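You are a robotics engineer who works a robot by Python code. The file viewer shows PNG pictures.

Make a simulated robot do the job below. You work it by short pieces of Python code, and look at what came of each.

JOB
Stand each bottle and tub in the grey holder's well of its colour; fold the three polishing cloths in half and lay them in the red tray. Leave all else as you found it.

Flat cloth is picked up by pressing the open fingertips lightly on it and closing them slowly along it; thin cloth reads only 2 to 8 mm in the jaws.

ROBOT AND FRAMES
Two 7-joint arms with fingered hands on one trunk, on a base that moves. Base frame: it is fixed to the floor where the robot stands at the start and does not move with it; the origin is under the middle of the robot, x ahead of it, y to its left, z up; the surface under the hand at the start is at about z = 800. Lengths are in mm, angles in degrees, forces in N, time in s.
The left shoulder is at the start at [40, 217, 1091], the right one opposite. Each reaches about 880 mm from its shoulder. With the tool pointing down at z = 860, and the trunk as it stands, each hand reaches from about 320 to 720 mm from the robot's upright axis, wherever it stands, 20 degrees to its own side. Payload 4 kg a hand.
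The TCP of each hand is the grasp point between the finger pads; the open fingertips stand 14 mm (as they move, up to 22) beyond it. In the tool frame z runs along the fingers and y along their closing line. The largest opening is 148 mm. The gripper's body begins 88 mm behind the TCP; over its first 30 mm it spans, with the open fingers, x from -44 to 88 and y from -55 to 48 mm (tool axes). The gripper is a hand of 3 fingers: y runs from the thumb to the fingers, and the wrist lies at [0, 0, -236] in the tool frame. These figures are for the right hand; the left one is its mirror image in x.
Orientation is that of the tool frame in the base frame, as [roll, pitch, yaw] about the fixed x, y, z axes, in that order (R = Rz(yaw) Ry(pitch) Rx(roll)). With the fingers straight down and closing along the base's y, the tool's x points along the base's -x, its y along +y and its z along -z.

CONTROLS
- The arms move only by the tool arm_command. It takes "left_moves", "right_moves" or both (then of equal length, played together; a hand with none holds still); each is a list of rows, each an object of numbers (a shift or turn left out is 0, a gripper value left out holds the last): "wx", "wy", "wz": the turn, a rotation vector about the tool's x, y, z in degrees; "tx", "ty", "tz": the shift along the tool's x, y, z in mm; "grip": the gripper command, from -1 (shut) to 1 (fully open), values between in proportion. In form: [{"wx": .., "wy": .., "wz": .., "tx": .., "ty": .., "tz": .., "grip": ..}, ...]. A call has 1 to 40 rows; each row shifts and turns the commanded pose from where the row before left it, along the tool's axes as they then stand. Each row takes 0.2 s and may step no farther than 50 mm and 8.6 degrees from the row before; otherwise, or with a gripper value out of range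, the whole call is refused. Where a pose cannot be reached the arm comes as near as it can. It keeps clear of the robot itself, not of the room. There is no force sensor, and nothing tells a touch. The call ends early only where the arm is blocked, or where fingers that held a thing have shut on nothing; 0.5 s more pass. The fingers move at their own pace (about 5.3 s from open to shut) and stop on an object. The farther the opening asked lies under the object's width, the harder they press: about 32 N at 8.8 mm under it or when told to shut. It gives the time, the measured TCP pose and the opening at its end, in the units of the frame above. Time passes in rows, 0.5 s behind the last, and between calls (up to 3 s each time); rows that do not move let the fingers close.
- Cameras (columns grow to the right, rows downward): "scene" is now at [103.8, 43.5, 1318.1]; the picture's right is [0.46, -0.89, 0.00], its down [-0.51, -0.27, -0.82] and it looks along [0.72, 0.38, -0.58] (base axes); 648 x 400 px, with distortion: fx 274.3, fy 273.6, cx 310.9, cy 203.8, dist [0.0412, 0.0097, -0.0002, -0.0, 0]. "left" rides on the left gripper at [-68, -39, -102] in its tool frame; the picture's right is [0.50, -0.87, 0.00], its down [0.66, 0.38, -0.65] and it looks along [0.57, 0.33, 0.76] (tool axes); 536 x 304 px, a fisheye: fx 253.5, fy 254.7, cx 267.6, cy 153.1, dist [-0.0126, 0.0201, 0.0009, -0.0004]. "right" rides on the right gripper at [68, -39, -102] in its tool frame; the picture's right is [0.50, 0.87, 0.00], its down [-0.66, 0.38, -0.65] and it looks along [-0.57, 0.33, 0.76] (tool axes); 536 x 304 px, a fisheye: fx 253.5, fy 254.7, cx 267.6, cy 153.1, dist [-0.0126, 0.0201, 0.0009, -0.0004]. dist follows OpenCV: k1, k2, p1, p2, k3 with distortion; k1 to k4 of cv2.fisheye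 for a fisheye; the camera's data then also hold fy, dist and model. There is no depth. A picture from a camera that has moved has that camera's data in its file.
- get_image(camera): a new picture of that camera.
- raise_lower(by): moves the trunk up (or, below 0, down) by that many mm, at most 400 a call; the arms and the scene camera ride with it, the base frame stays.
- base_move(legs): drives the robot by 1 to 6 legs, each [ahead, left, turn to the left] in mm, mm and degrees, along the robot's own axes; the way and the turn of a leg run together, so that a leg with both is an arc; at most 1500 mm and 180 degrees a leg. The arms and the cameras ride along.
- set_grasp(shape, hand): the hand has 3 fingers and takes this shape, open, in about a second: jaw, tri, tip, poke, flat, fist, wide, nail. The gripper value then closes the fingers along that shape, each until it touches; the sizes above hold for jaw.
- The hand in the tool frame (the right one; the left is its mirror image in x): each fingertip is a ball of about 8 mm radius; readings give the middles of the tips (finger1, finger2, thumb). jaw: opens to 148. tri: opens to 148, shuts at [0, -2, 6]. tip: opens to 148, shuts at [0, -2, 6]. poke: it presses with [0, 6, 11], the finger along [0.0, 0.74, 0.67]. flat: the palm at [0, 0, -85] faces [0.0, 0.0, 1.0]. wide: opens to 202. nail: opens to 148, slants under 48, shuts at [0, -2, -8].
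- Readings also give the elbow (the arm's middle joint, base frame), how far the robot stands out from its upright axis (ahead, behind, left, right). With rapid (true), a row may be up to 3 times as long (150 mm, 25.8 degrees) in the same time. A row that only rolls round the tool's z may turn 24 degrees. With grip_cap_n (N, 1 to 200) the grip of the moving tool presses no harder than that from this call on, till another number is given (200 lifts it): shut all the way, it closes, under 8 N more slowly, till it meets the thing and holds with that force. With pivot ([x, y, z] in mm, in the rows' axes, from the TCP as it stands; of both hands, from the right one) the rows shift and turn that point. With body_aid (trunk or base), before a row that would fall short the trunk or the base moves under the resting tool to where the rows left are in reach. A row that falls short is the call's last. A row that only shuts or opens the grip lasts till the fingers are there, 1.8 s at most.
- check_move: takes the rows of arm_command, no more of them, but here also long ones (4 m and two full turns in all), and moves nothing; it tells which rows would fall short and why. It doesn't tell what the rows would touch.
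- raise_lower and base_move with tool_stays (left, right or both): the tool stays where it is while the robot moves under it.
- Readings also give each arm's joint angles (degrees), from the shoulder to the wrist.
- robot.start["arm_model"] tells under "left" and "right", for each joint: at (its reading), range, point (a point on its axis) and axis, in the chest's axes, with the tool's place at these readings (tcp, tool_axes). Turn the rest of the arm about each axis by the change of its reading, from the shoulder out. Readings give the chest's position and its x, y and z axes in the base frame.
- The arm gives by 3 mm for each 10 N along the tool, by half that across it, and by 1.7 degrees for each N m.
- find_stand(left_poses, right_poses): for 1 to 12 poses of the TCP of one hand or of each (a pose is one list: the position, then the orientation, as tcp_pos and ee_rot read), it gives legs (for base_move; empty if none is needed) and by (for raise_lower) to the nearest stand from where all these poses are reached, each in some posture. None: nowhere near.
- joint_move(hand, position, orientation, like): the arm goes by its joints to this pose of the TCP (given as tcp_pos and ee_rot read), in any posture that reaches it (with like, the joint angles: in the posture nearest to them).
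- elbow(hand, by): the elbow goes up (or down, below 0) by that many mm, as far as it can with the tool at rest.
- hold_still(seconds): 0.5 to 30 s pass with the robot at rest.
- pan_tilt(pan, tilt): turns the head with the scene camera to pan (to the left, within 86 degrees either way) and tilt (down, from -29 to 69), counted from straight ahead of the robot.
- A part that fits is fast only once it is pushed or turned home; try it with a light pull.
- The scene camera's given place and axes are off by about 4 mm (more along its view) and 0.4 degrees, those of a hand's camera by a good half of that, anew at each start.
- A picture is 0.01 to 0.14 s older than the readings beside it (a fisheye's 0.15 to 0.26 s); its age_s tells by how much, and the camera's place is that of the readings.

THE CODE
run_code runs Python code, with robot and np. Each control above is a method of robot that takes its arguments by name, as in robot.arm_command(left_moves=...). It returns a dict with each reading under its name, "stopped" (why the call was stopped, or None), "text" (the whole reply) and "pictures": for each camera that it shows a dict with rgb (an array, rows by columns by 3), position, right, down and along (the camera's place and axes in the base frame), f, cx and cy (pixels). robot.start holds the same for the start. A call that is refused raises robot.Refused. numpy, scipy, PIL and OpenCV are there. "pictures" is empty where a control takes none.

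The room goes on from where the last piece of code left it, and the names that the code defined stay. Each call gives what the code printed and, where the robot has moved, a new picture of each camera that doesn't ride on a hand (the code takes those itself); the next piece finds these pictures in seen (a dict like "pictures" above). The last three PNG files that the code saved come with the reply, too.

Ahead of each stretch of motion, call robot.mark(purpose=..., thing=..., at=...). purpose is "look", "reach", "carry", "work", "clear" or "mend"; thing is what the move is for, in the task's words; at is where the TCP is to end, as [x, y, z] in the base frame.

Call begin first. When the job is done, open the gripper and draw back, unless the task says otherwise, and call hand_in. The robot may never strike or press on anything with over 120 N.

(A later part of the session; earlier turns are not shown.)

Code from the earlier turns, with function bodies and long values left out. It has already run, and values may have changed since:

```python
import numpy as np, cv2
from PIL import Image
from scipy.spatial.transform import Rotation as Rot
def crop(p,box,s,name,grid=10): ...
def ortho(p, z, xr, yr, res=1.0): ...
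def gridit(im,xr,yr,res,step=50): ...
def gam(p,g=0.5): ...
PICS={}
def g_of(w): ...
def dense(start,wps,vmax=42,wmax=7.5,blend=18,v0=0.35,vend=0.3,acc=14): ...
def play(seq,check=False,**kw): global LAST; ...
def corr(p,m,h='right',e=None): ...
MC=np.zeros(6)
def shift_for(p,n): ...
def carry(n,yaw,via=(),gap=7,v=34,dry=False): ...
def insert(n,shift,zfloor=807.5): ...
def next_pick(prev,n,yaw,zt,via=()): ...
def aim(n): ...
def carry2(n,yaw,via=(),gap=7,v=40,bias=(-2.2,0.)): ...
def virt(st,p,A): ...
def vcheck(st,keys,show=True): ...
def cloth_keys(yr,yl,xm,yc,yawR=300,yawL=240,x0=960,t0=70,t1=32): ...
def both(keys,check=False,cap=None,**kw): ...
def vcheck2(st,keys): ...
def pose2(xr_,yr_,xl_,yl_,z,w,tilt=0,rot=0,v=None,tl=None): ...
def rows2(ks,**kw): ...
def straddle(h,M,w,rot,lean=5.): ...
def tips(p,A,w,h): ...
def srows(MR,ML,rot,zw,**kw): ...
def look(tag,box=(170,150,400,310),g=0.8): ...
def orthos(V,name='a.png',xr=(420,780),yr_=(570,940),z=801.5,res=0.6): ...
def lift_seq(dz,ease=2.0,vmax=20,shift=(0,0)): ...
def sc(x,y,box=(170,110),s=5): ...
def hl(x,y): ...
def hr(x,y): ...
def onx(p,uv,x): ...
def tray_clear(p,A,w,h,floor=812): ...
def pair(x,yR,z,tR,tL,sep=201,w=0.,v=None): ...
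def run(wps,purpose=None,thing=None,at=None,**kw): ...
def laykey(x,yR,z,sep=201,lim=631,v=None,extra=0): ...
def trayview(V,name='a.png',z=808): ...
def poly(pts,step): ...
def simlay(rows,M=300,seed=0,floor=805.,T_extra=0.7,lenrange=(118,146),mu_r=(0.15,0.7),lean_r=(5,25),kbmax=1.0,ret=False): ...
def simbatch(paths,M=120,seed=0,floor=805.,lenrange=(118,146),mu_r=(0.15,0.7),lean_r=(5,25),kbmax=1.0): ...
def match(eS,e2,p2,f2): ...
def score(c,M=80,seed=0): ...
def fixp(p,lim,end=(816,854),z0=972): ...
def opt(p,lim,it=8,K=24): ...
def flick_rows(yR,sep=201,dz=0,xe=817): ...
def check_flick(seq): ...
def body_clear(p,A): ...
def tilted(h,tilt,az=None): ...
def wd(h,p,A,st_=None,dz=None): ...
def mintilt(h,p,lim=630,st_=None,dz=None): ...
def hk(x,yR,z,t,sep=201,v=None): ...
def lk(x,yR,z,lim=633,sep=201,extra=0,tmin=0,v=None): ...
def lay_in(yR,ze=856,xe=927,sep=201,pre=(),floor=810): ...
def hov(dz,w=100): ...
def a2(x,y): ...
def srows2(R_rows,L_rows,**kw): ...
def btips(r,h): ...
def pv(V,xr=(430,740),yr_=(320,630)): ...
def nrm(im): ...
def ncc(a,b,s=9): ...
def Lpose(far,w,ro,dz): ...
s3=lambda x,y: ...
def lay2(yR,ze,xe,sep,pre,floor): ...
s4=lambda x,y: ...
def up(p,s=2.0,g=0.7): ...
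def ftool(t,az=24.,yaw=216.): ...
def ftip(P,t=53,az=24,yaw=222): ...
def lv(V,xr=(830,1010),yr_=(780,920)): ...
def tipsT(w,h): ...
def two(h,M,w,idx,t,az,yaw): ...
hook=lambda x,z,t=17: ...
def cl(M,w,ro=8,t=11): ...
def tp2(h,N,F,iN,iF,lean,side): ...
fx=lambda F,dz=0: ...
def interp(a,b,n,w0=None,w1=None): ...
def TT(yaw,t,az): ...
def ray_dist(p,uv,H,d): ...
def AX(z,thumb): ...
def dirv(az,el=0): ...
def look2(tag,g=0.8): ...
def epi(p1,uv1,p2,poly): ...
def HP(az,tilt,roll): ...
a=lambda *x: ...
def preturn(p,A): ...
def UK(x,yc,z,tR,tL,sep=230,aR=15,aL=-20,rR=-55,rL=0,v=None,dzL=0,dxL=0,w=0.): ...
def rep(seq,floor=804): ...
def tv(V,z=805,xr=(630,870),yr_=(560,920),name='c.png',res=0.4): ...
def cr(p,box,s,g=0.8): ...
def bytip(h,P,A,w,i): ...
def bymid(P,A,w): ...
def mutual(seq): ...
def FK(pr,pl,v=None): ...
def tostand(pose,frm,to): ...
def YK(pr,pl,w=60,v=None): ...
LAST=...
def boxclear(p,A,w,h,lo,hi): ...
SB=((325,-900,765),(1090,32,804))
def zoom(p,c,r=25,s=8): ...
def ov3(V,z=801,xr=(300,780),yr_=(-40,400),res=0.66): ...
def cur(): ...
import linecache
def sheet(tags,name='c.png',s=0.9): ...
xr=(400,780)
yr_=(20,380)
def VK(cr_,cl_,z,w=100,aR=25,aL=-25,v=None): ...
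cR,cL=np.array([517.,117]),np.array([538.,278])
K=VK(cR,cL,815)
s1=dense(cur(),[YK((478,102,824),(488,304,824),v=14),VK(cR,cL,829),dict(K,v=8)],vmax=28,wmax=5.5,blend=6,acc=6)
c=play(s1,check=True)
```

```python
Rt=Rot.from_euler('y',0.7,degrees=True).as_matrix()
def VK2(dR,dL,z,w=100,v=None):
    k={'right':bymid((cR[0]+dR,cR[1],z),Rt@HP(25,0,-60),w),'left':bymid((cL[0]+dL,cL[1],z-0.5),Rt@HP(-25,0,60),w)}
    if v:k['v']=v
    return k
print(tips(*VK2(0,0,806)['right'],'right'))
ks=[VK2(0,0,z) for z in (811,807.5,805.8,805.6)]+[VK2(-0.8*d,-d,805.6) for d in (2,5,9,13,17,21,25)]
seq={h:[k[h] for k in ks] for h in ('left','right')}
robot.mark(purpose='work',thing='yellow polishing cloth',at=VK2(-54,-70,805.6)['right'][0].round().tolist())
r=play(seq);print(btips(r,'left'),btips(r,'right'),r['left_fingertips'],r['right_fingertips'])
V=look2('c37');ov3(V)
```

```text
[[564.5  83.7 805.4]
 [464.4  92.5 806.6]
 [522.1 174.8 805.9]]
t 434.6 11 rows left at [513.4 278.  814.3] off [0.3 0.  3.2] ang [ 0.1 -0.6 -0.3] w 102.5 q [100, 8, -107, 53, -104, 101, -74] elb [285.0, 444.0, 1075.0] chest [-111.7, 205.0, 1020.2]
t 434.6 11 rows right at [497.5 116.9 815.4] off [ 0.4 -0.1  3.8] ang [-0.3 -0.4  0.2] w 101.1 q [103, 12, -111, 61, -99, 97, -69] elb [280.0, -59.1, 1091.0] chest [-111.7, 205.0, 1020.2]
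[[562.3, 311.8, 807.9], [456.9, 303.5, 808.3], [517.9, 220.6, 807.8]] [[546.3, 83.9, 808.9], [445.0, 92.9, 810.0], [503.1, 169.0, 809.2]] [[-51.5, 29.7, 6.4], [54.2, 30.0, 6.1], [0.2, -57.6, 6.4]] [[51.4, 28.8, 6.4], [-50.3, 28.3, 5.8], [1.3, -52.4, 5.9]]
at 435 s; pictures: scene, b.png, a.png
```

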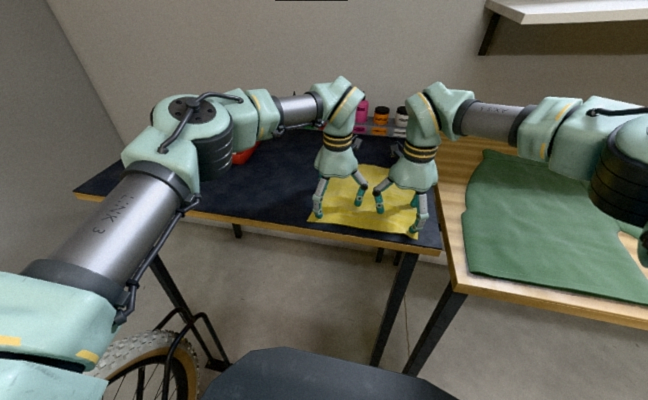

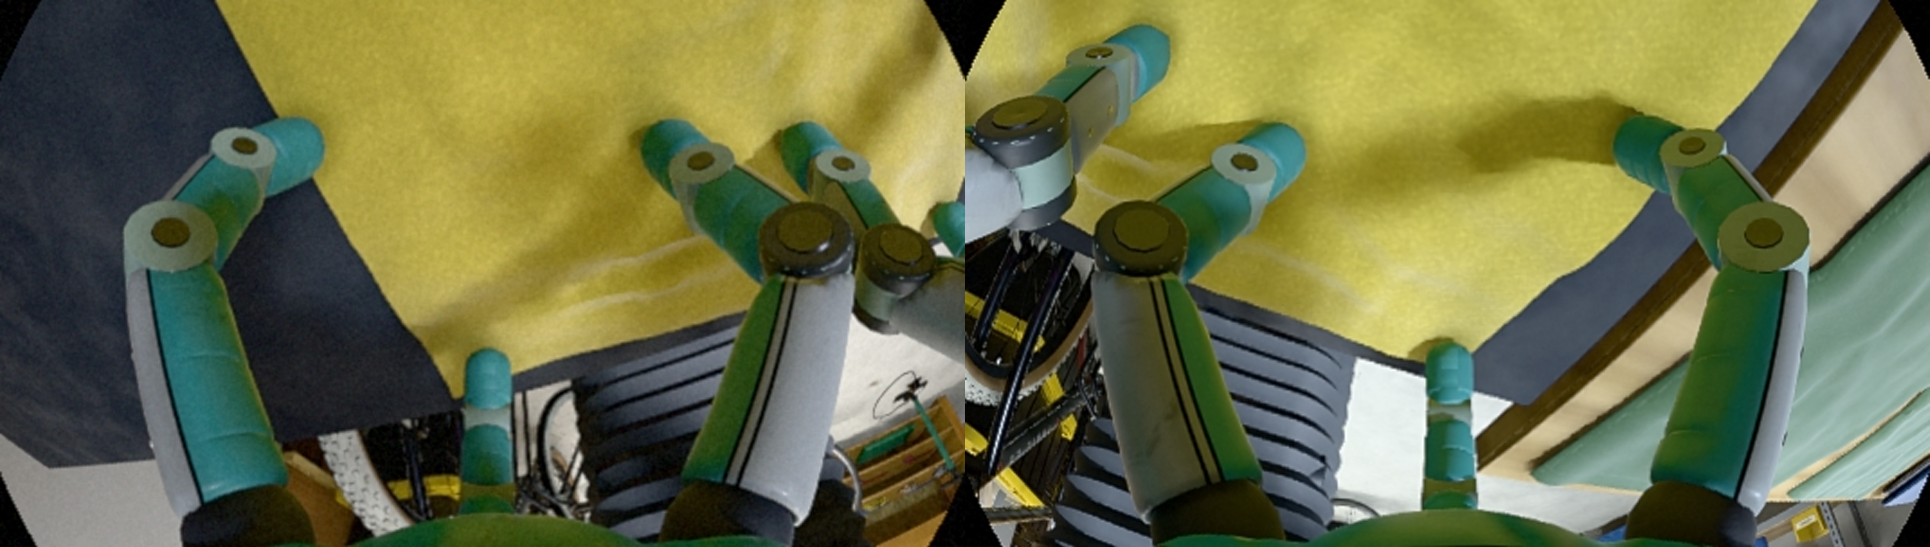

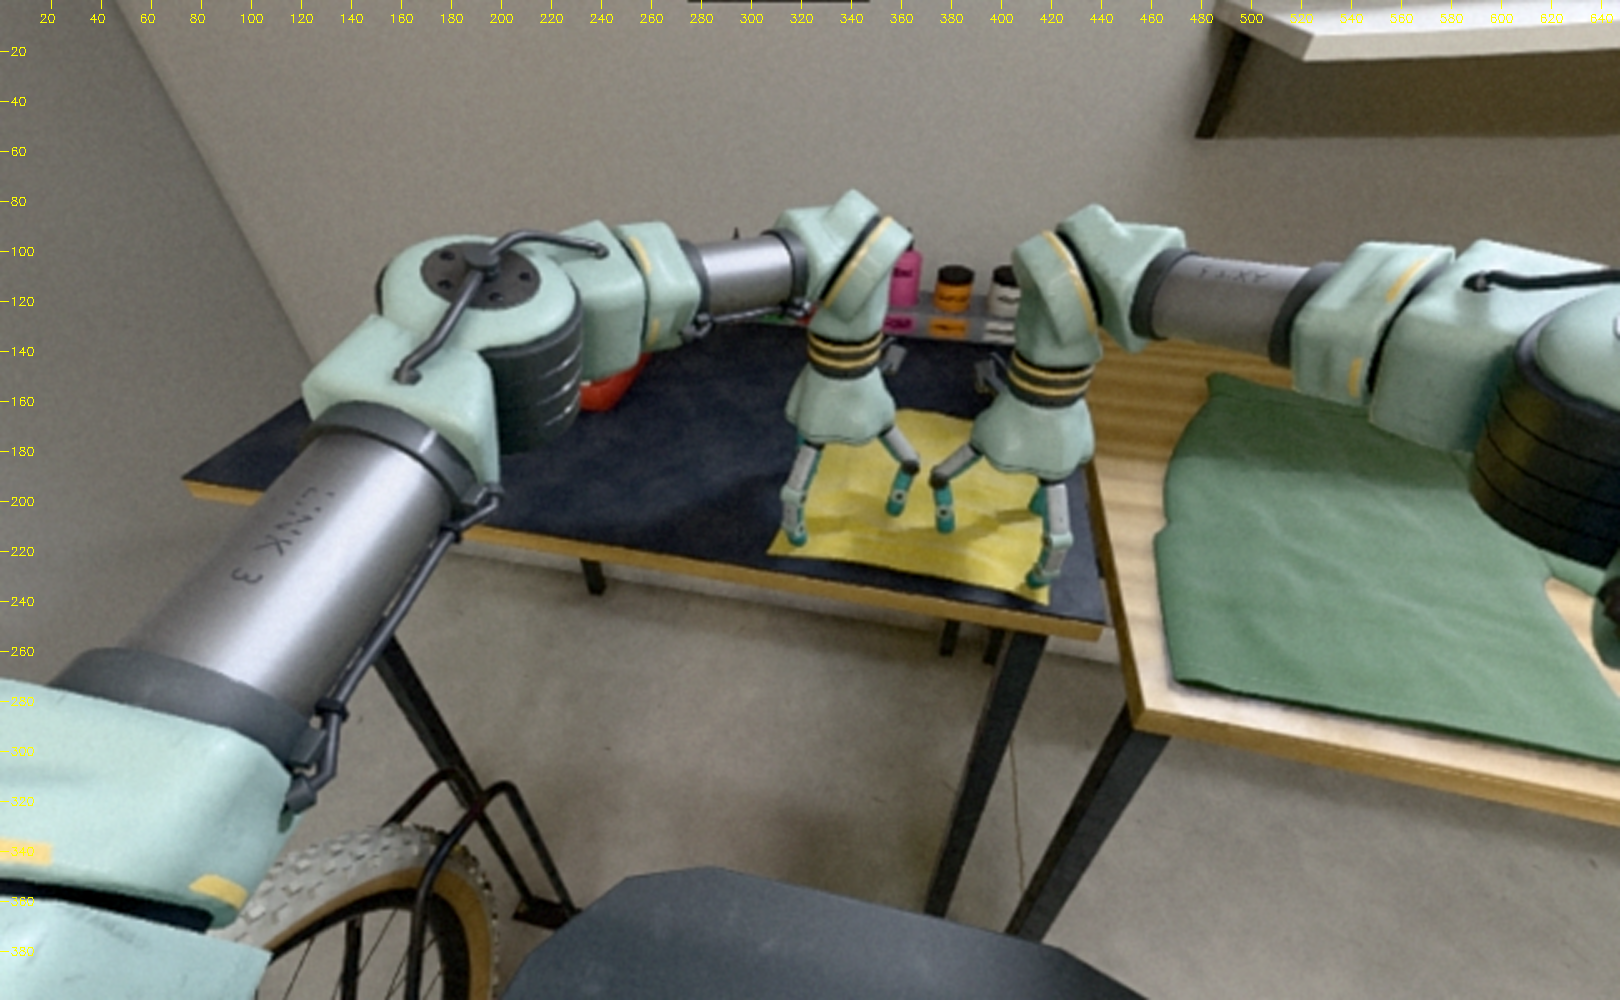

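```python
def ov3(V,z=801,xr=(300,780),yr_=(-40,400),res=0.69):
    im=np.hstack([gridit(ortho(gam(p,g),z,xr,yr_,res),xr,yr_,res,20) for p,g in ((V[0],0.8),(V[1],0.7),(corr(V[2],MC),0.8))]);Image.fromarray(im).save('c.png')
ov3(V)
```

```text
at 435 s; pictures: c.png
```

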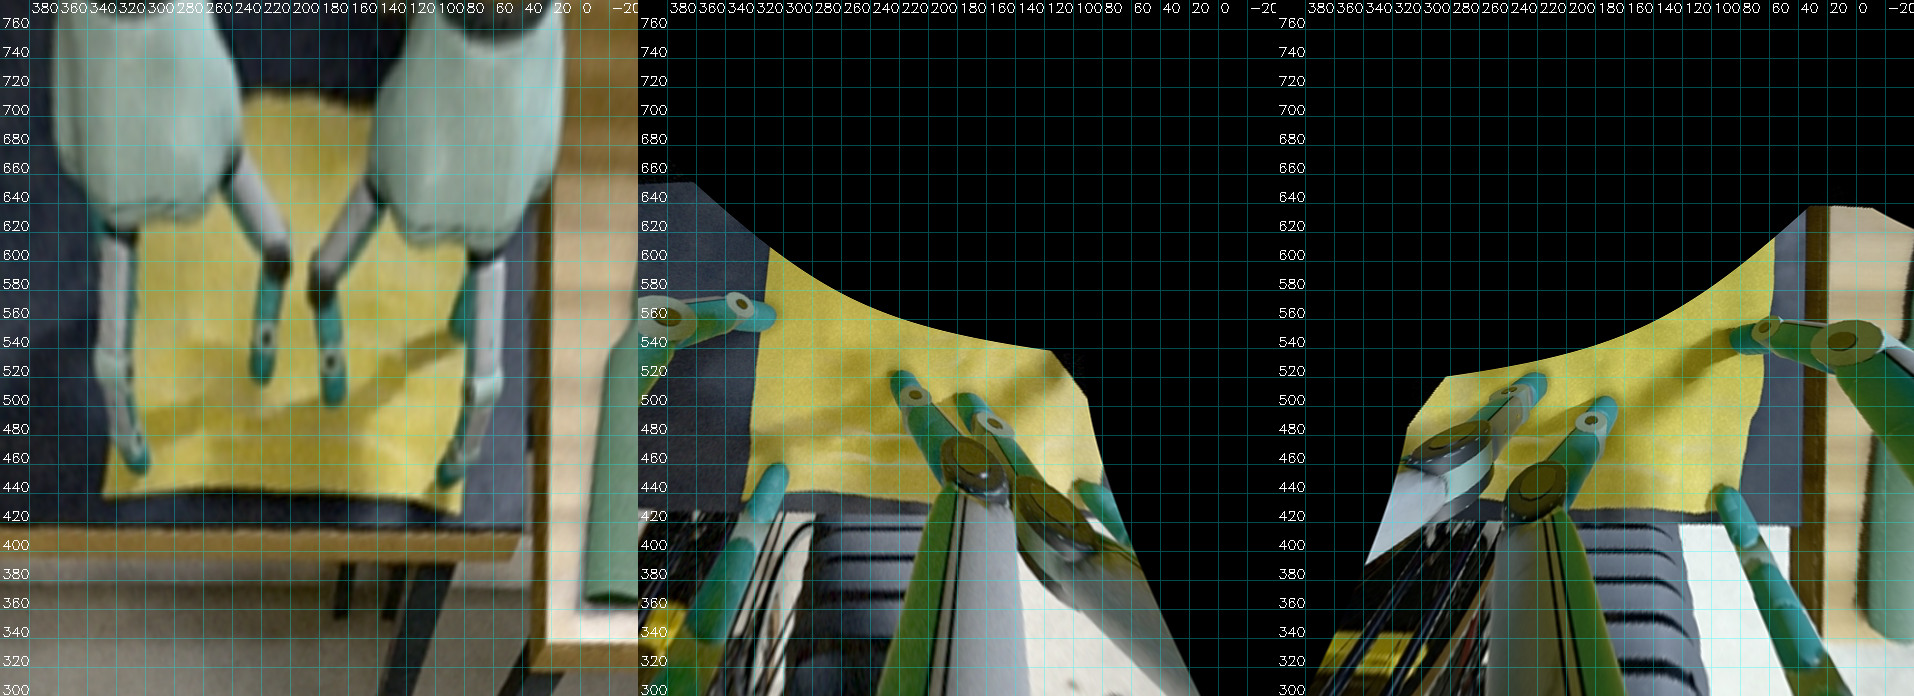

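```python
ds=[28,32,37,42,47,52,57,62,67,72,77,81,84]
ks=[VK2(-0.8*d,-d,806.2) for d in ds]
seq={h:[k[h] for k in ks] for h in ('left','right')}
print([min(boxclear(*k,'right',*SB) for k in seq['right'])])
c=play(seq,check=True)
if 'every row is in reach' in c['text']:
    robot.mark(purpose='work',thing='yellow polishing cloth',at=seq['right'][-1][0].round().tolist())
    r=play(seq);print(btips(r,'left'),btips(r,'right'),r['left_fingertips'],r['right_fingertips'])
    V=look2('c38');ov3(V)
```

```text
[40.4]
13 rows; every row is in reach
left fingertips at the last pose, as now bent (base frame): [[504.0, 313.0, 806.0], [394.0, 304.0, 807.0], [459.0, 219.0, 806.0]]
right fingertips at the last pose, as now bent (base frame): [[483.0, 93.0, 808.0], [415.0, 101.0, 808.0], [452.0, 154.0, 807.0]]
t 439.6 13 rows left at [454.4 277.3 814.5] off [ 0.3 -0.7  2.8] ang [-0.1 -0.8 -0.2] w 101.1 q [102, 16, -105, 76, -106, 98, -57] elb [276.0, 495.0, 1086.0] chest [-111.5, 205.0, 1020.2]
t 439.6 13 rows right at [450.2 116.9 815.4] off [ 0.3 -0.1  3.2] ang [ 0.  -0.4 -0. ] w 61.2 q [105, 18, -110, 78, -101, 94, -57] elb [271.0, -95.0, 1102.0] chest [-111.5, 205.0, 1020.2]
[[503.2, 311.2, 808.1], [400.9, 302.4, 808.9], [459.0, 219.9, 808.2]] [[485.6, 94.5, 808.6], [415.3, 100.8, 809.4], [452.9, 153.9, 808.6]] [[-51.5, 29.7, 6.4], [51.2, 29.5, 5.5], [0.2, -57.6, 6.4]] [[37.2, 19.2, 6.6], [-33.3, 19.1, 6.2], [-0.5, -37.1, 6.8]]
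at 440 s; pictures: scene, b.png, a.png, c.png
```

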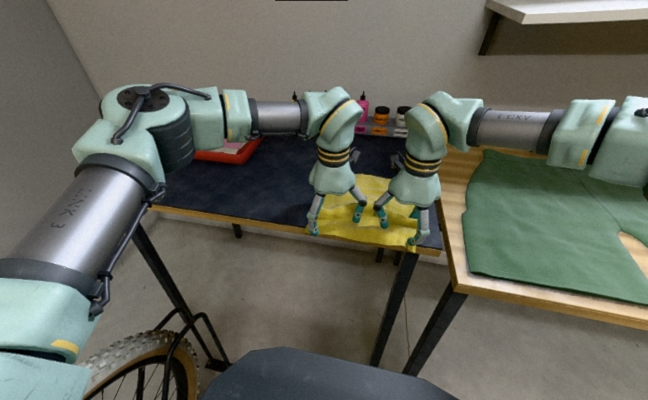

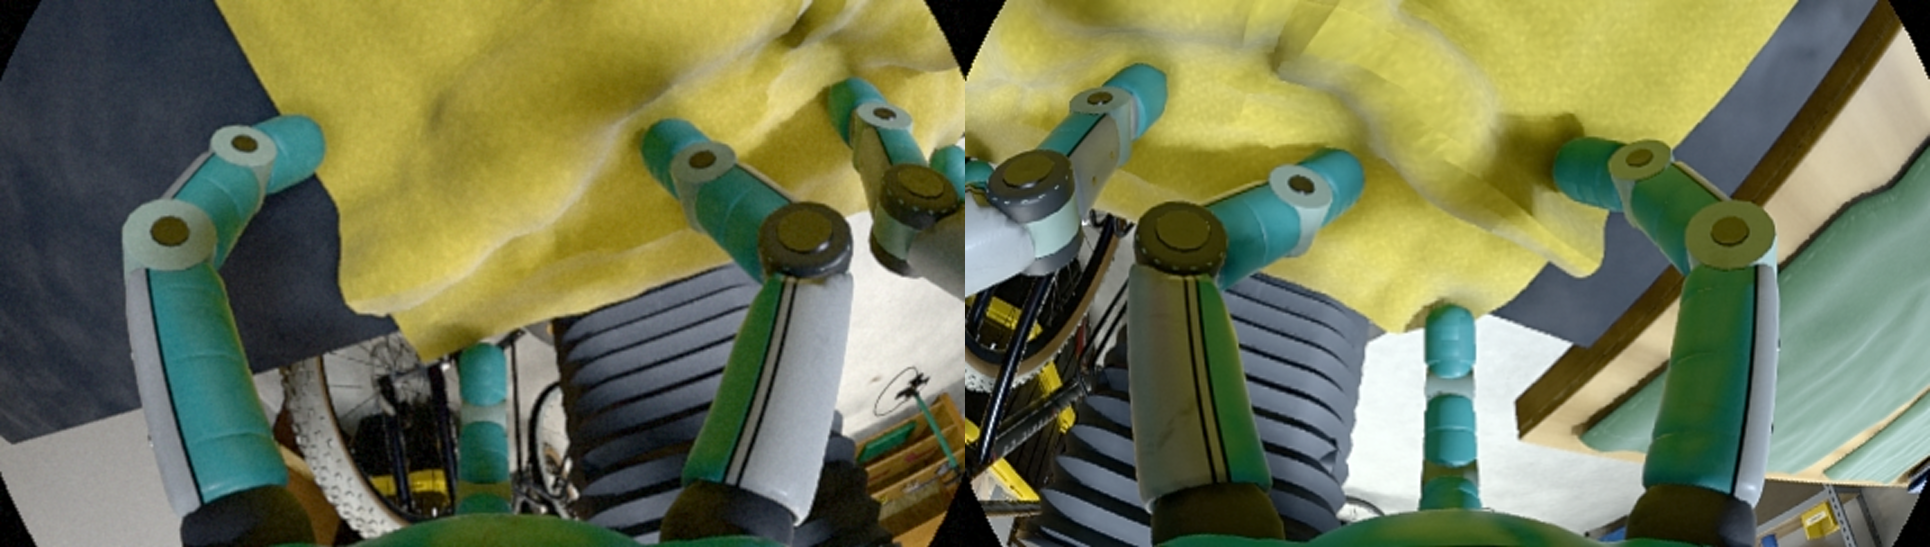

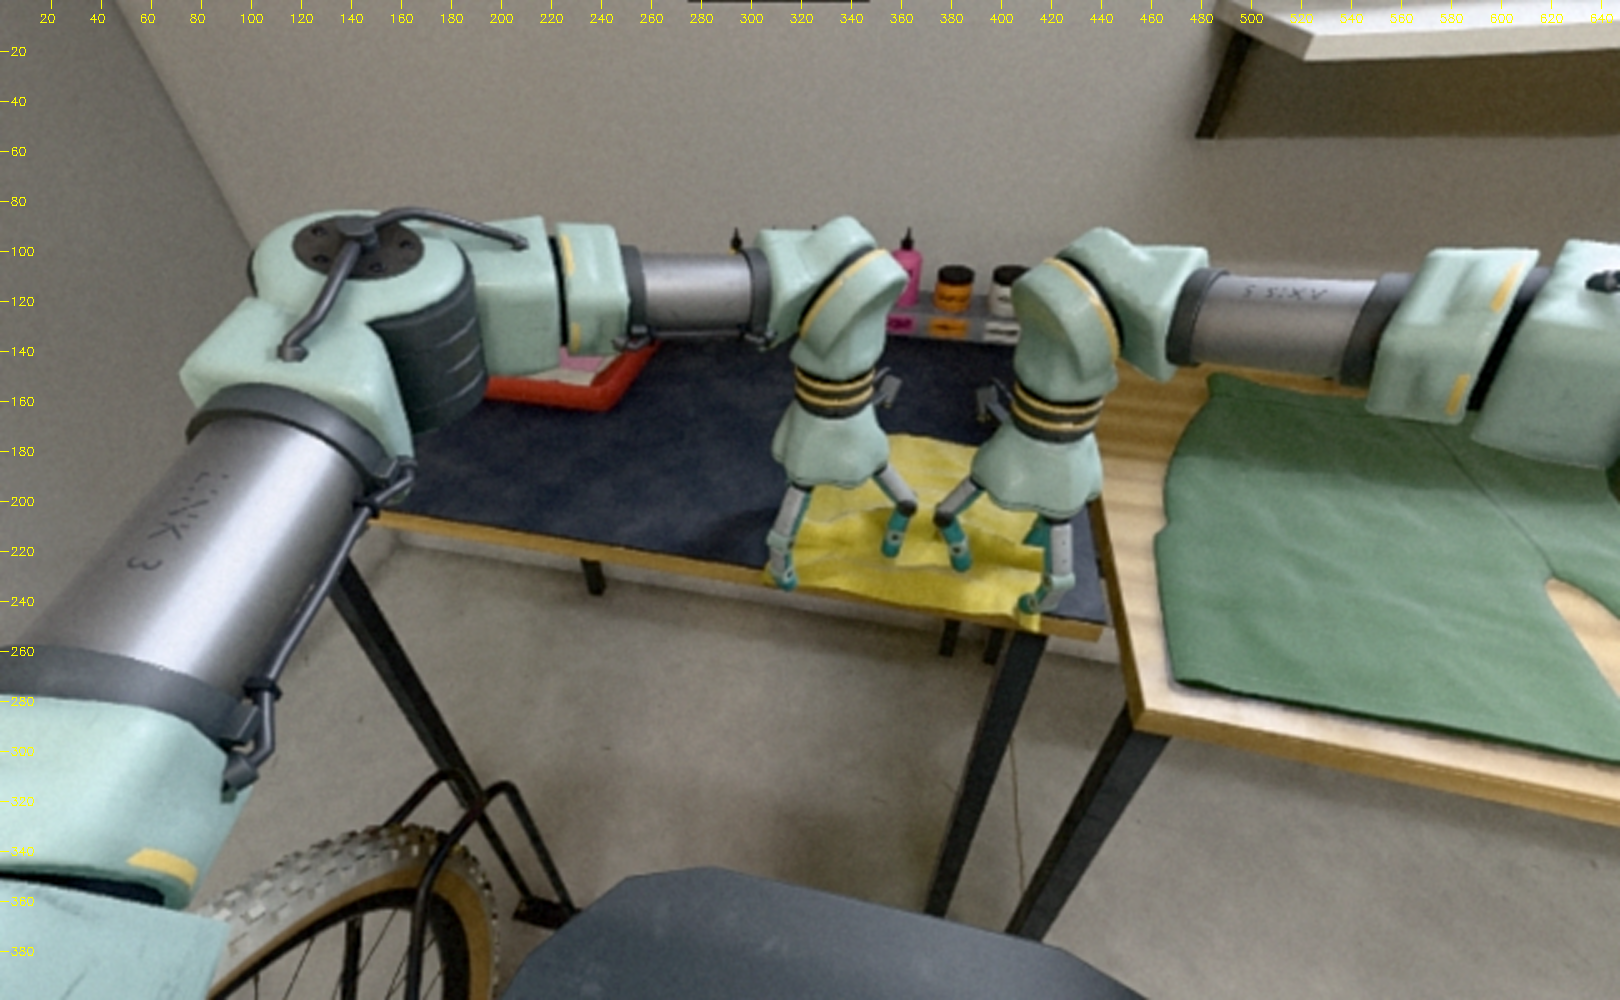

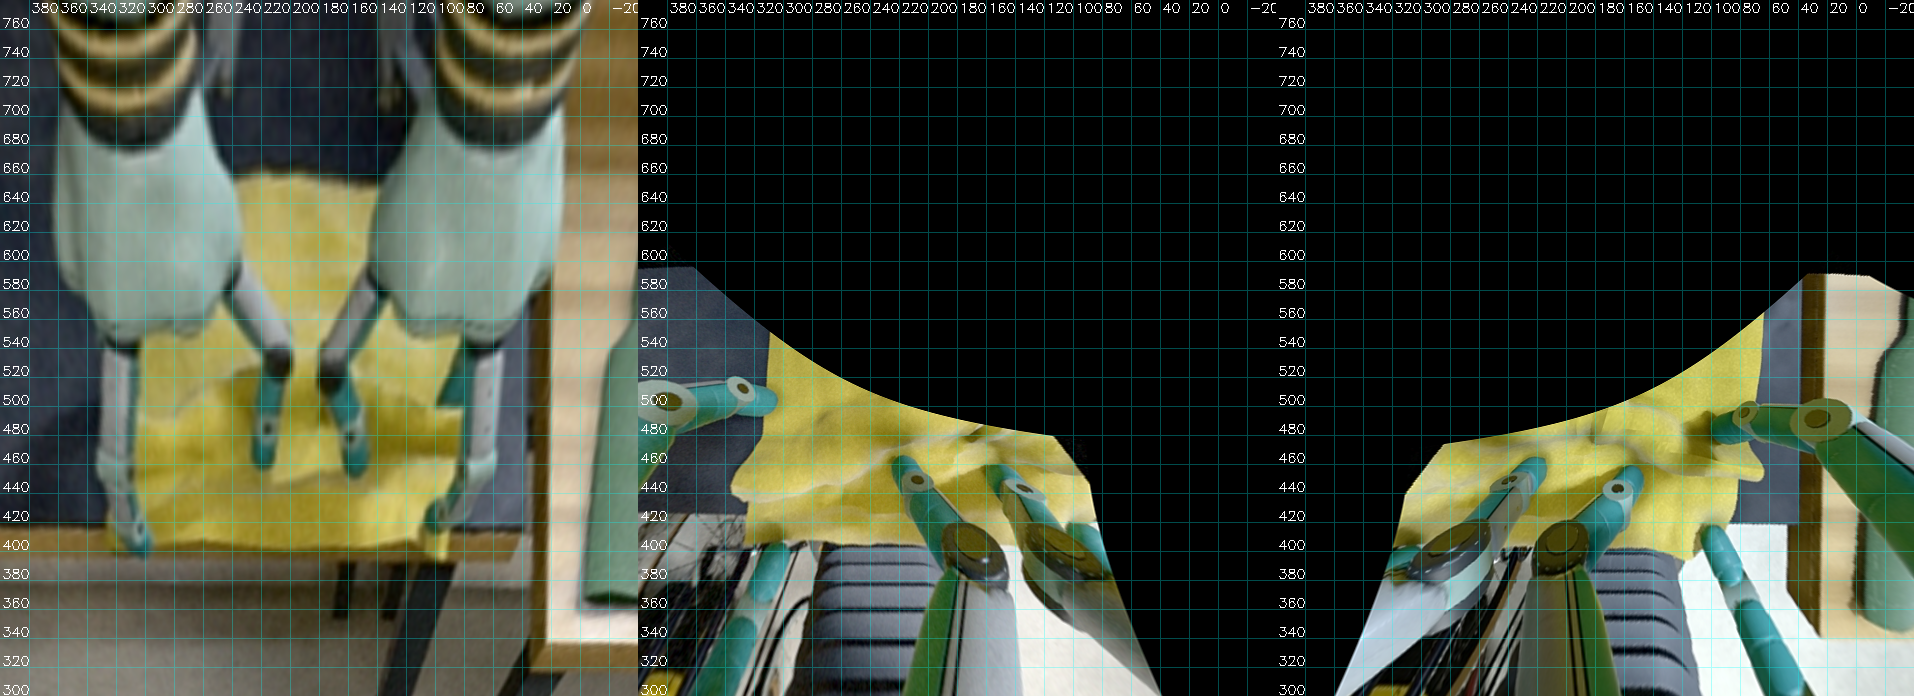

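```python
S,L,R_=V
crop(gam(S,0.8),(290,195,440,265),12,'a.png',10)
Image.fromarray(np.hstack([cr(L,(160,60,330,230),5.5),cr(R_,(200,50,370,220),5.5)])).save('b.png')
print(LAST['text'])
```

```text
clock: 439.6
left_tcp_pos: [454.4, 277.3, 814.5]
left_ee_rot: [-179.9, 0.1, -175.2]
left_grip_width: 101.1
left_shape: jaw
left_fingertips: [[-51.5, 29.7, 6.4], [51.2, 29.5, 5.5], [0.2, -57.6, 6.4]]
left_joint angles: [101.7, 16.2, -104.7, 76.3, -106.4, 97.9, -57.3]
left_elbow: [276.0, 495.0, 1086.0]
right_tcp_pos: [450.2, 116.9, 815.4]
right_ee_rot: [180.0, 0.3, -5.0]
right_grip_width: 61.2
right_shape: jaw
right_fingertips: [[37.2, 19.2, 6.6], [-33.3, 19.1, 6.2], [-0.5, -37.1, 6.8]]
right_joint angles: [104.7, 17.7, -109.7, 78.3, -101.1, 93.9, -56.7]
right_elbow: [271.0, -95.0, 1102.0]
left joints allow a turn about the tool's z of: [110.0, -250.0]
right joints allow a turn about the tool's z of: [250.0, -110.0]
trunk travel left (down, up): [-190.0, 315.0]
robot x, y, heading: [-118.8, 207.4, -0.3]
stands out: [670.0, 280.0, 360.0, 380.0]
chest position: [-111.5, 205.0, 1020.2]
chest axes: [[1.0, -0.0001, -0.0053], [0.0001, 1.0, 0.0001], [0.0053, -0.0001, 1.0]]
head pan, tilt: [12.1, 40.0]
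at 440 s; pictures: a.png, tmp.png, b.png
```

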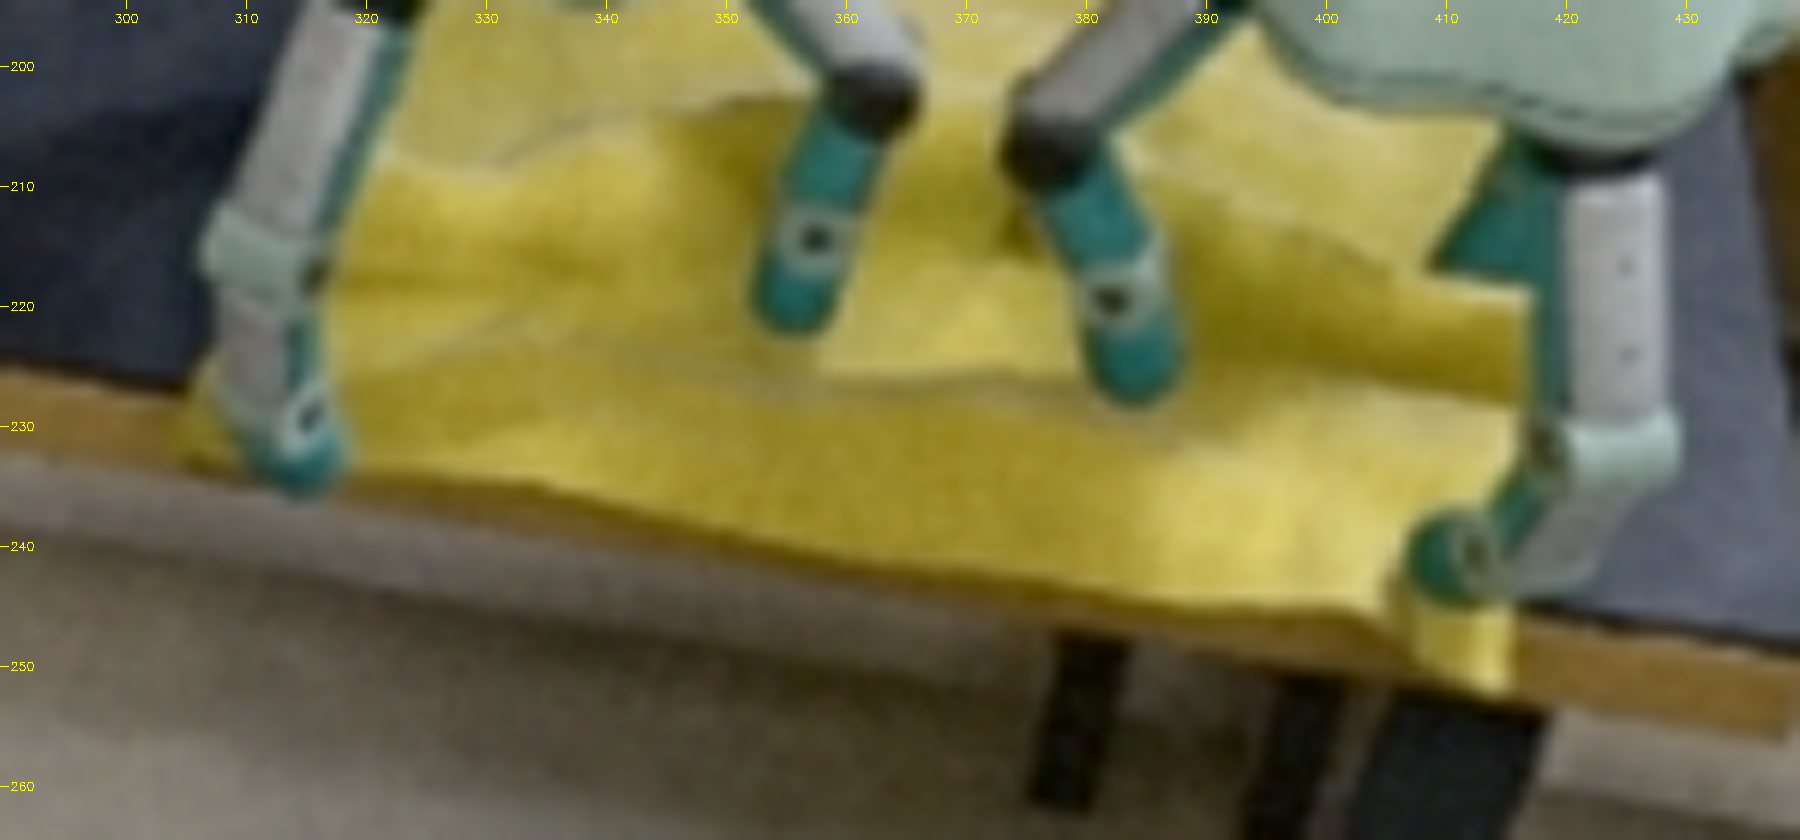

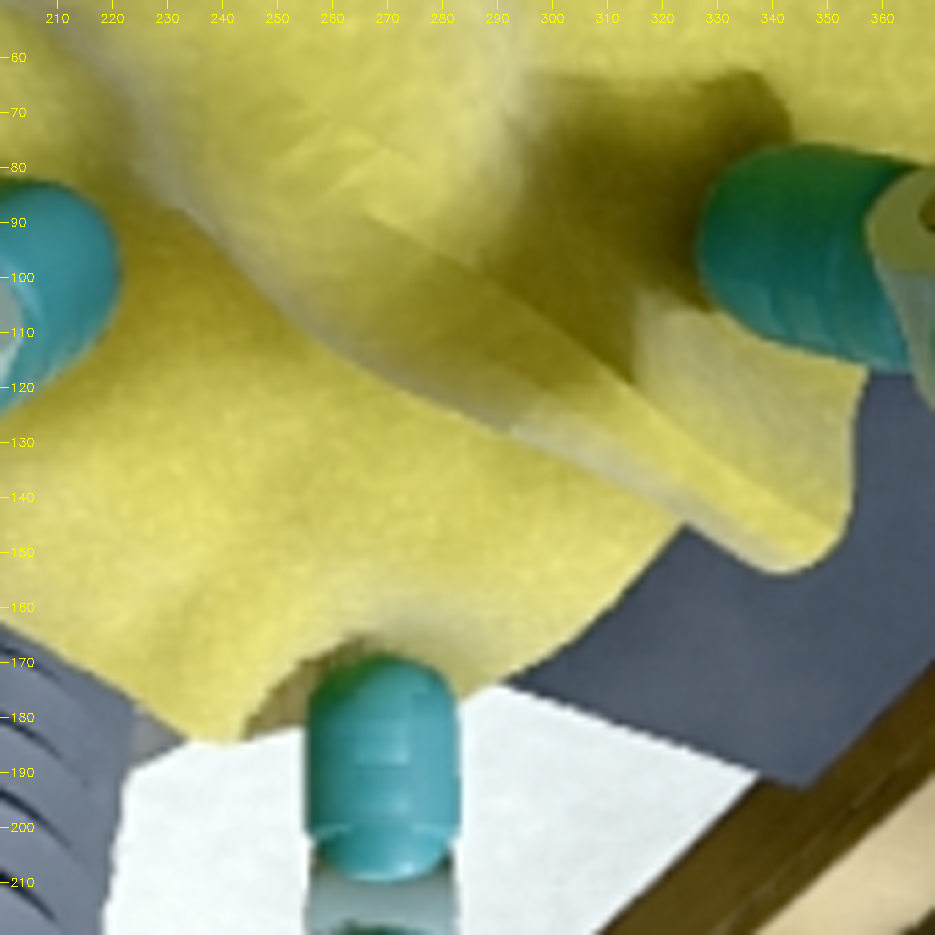

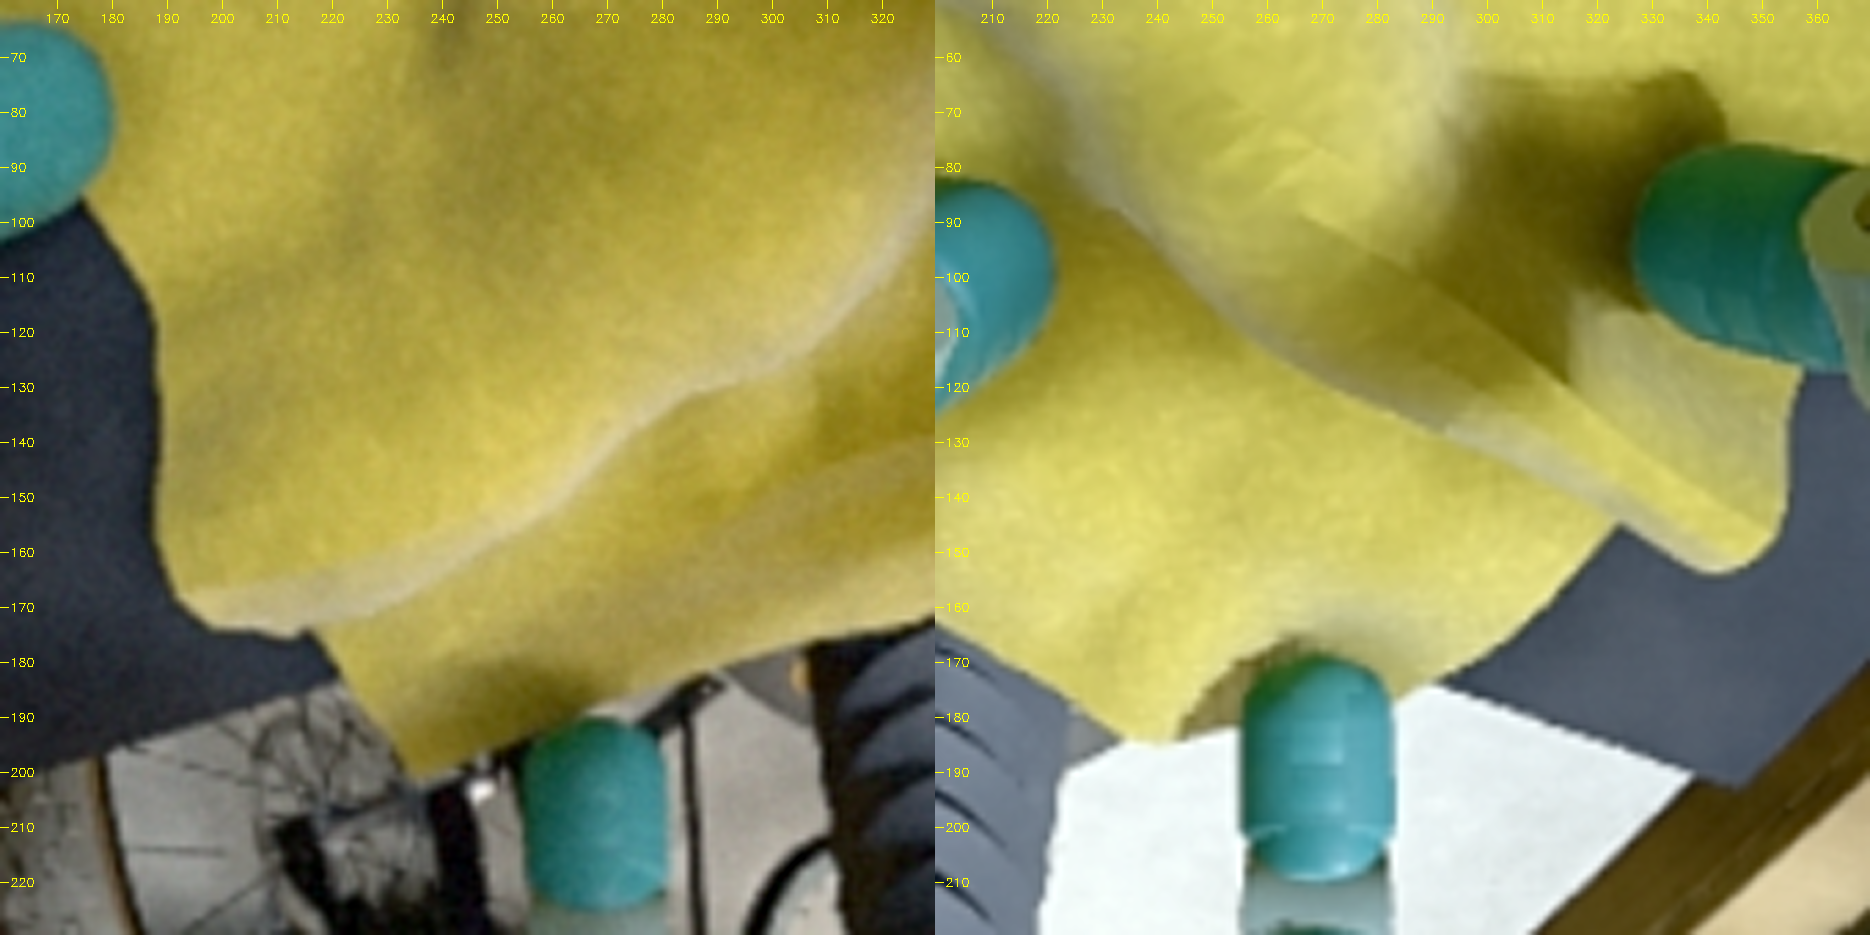

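```python
ks=[VK2(-67.2-0.75*d,-84-d,806.6) for d in (3,7,11,14.5,17)]
for k in ks: k['right']=(k['right'][0],k['right'][1],66.)
seq={h:[k[h] for k in ks] for h in ('left','right')}
robot.mark(purpose='work',thing='yellow polishing cloth',at=seq['right'][-1][0].round().tolist())
r=play(seq);print(btips(r,'left'),btips(r,'right'),r['left_fingertips'],r['right_fingertips'])
V=look2('c39');S,L,R_=V
crop(gam(S,0.8),(290,195,440,265),12,'a.png',10);ov3(V)
```

```text
t 441.0 5 rows left at [437.1 277.3 814.7] off [ 0.  -0.7  2.6] ang [-0.1 -0.9 -0.3] w 100.8 q [102, 18, -104, 82, -107, 97, -54] elb [273.0, 506.0, 1089.0] chest [-111.6, 205.0, 1020.2]
t 441.0 5 rows right at [436.8 117.6 815.5] off [-0.3  0.6  2.9] ang [-0.1 -0.3  0.1] w 66.8 q [105, 19, -109, 82, -102, 94, -54] elb [268.0, -102.0, 1104.0] chest [-111.6, 205.0, 1020.2]
[[484.6, 310.2, 808.7], [383.7, 302.5, 809.0], [441.6, 219.9, 808.4]] [[470.9, 93.9, 810.3], [400.2, 101.7, 809.3], [440.6, 157.9, 809.2]] [[-50.0, 28.9, 6.1], [51.2, 29.5, 5.5], [0.2, -57.6, 6.4]] [[36.0, 20.7, 5.0], [-35.1, 19.0, 6.5], [0.4, -40.5, 6.2]]
at 441 s; pictures: scene, b.png, a.png, c.png
```

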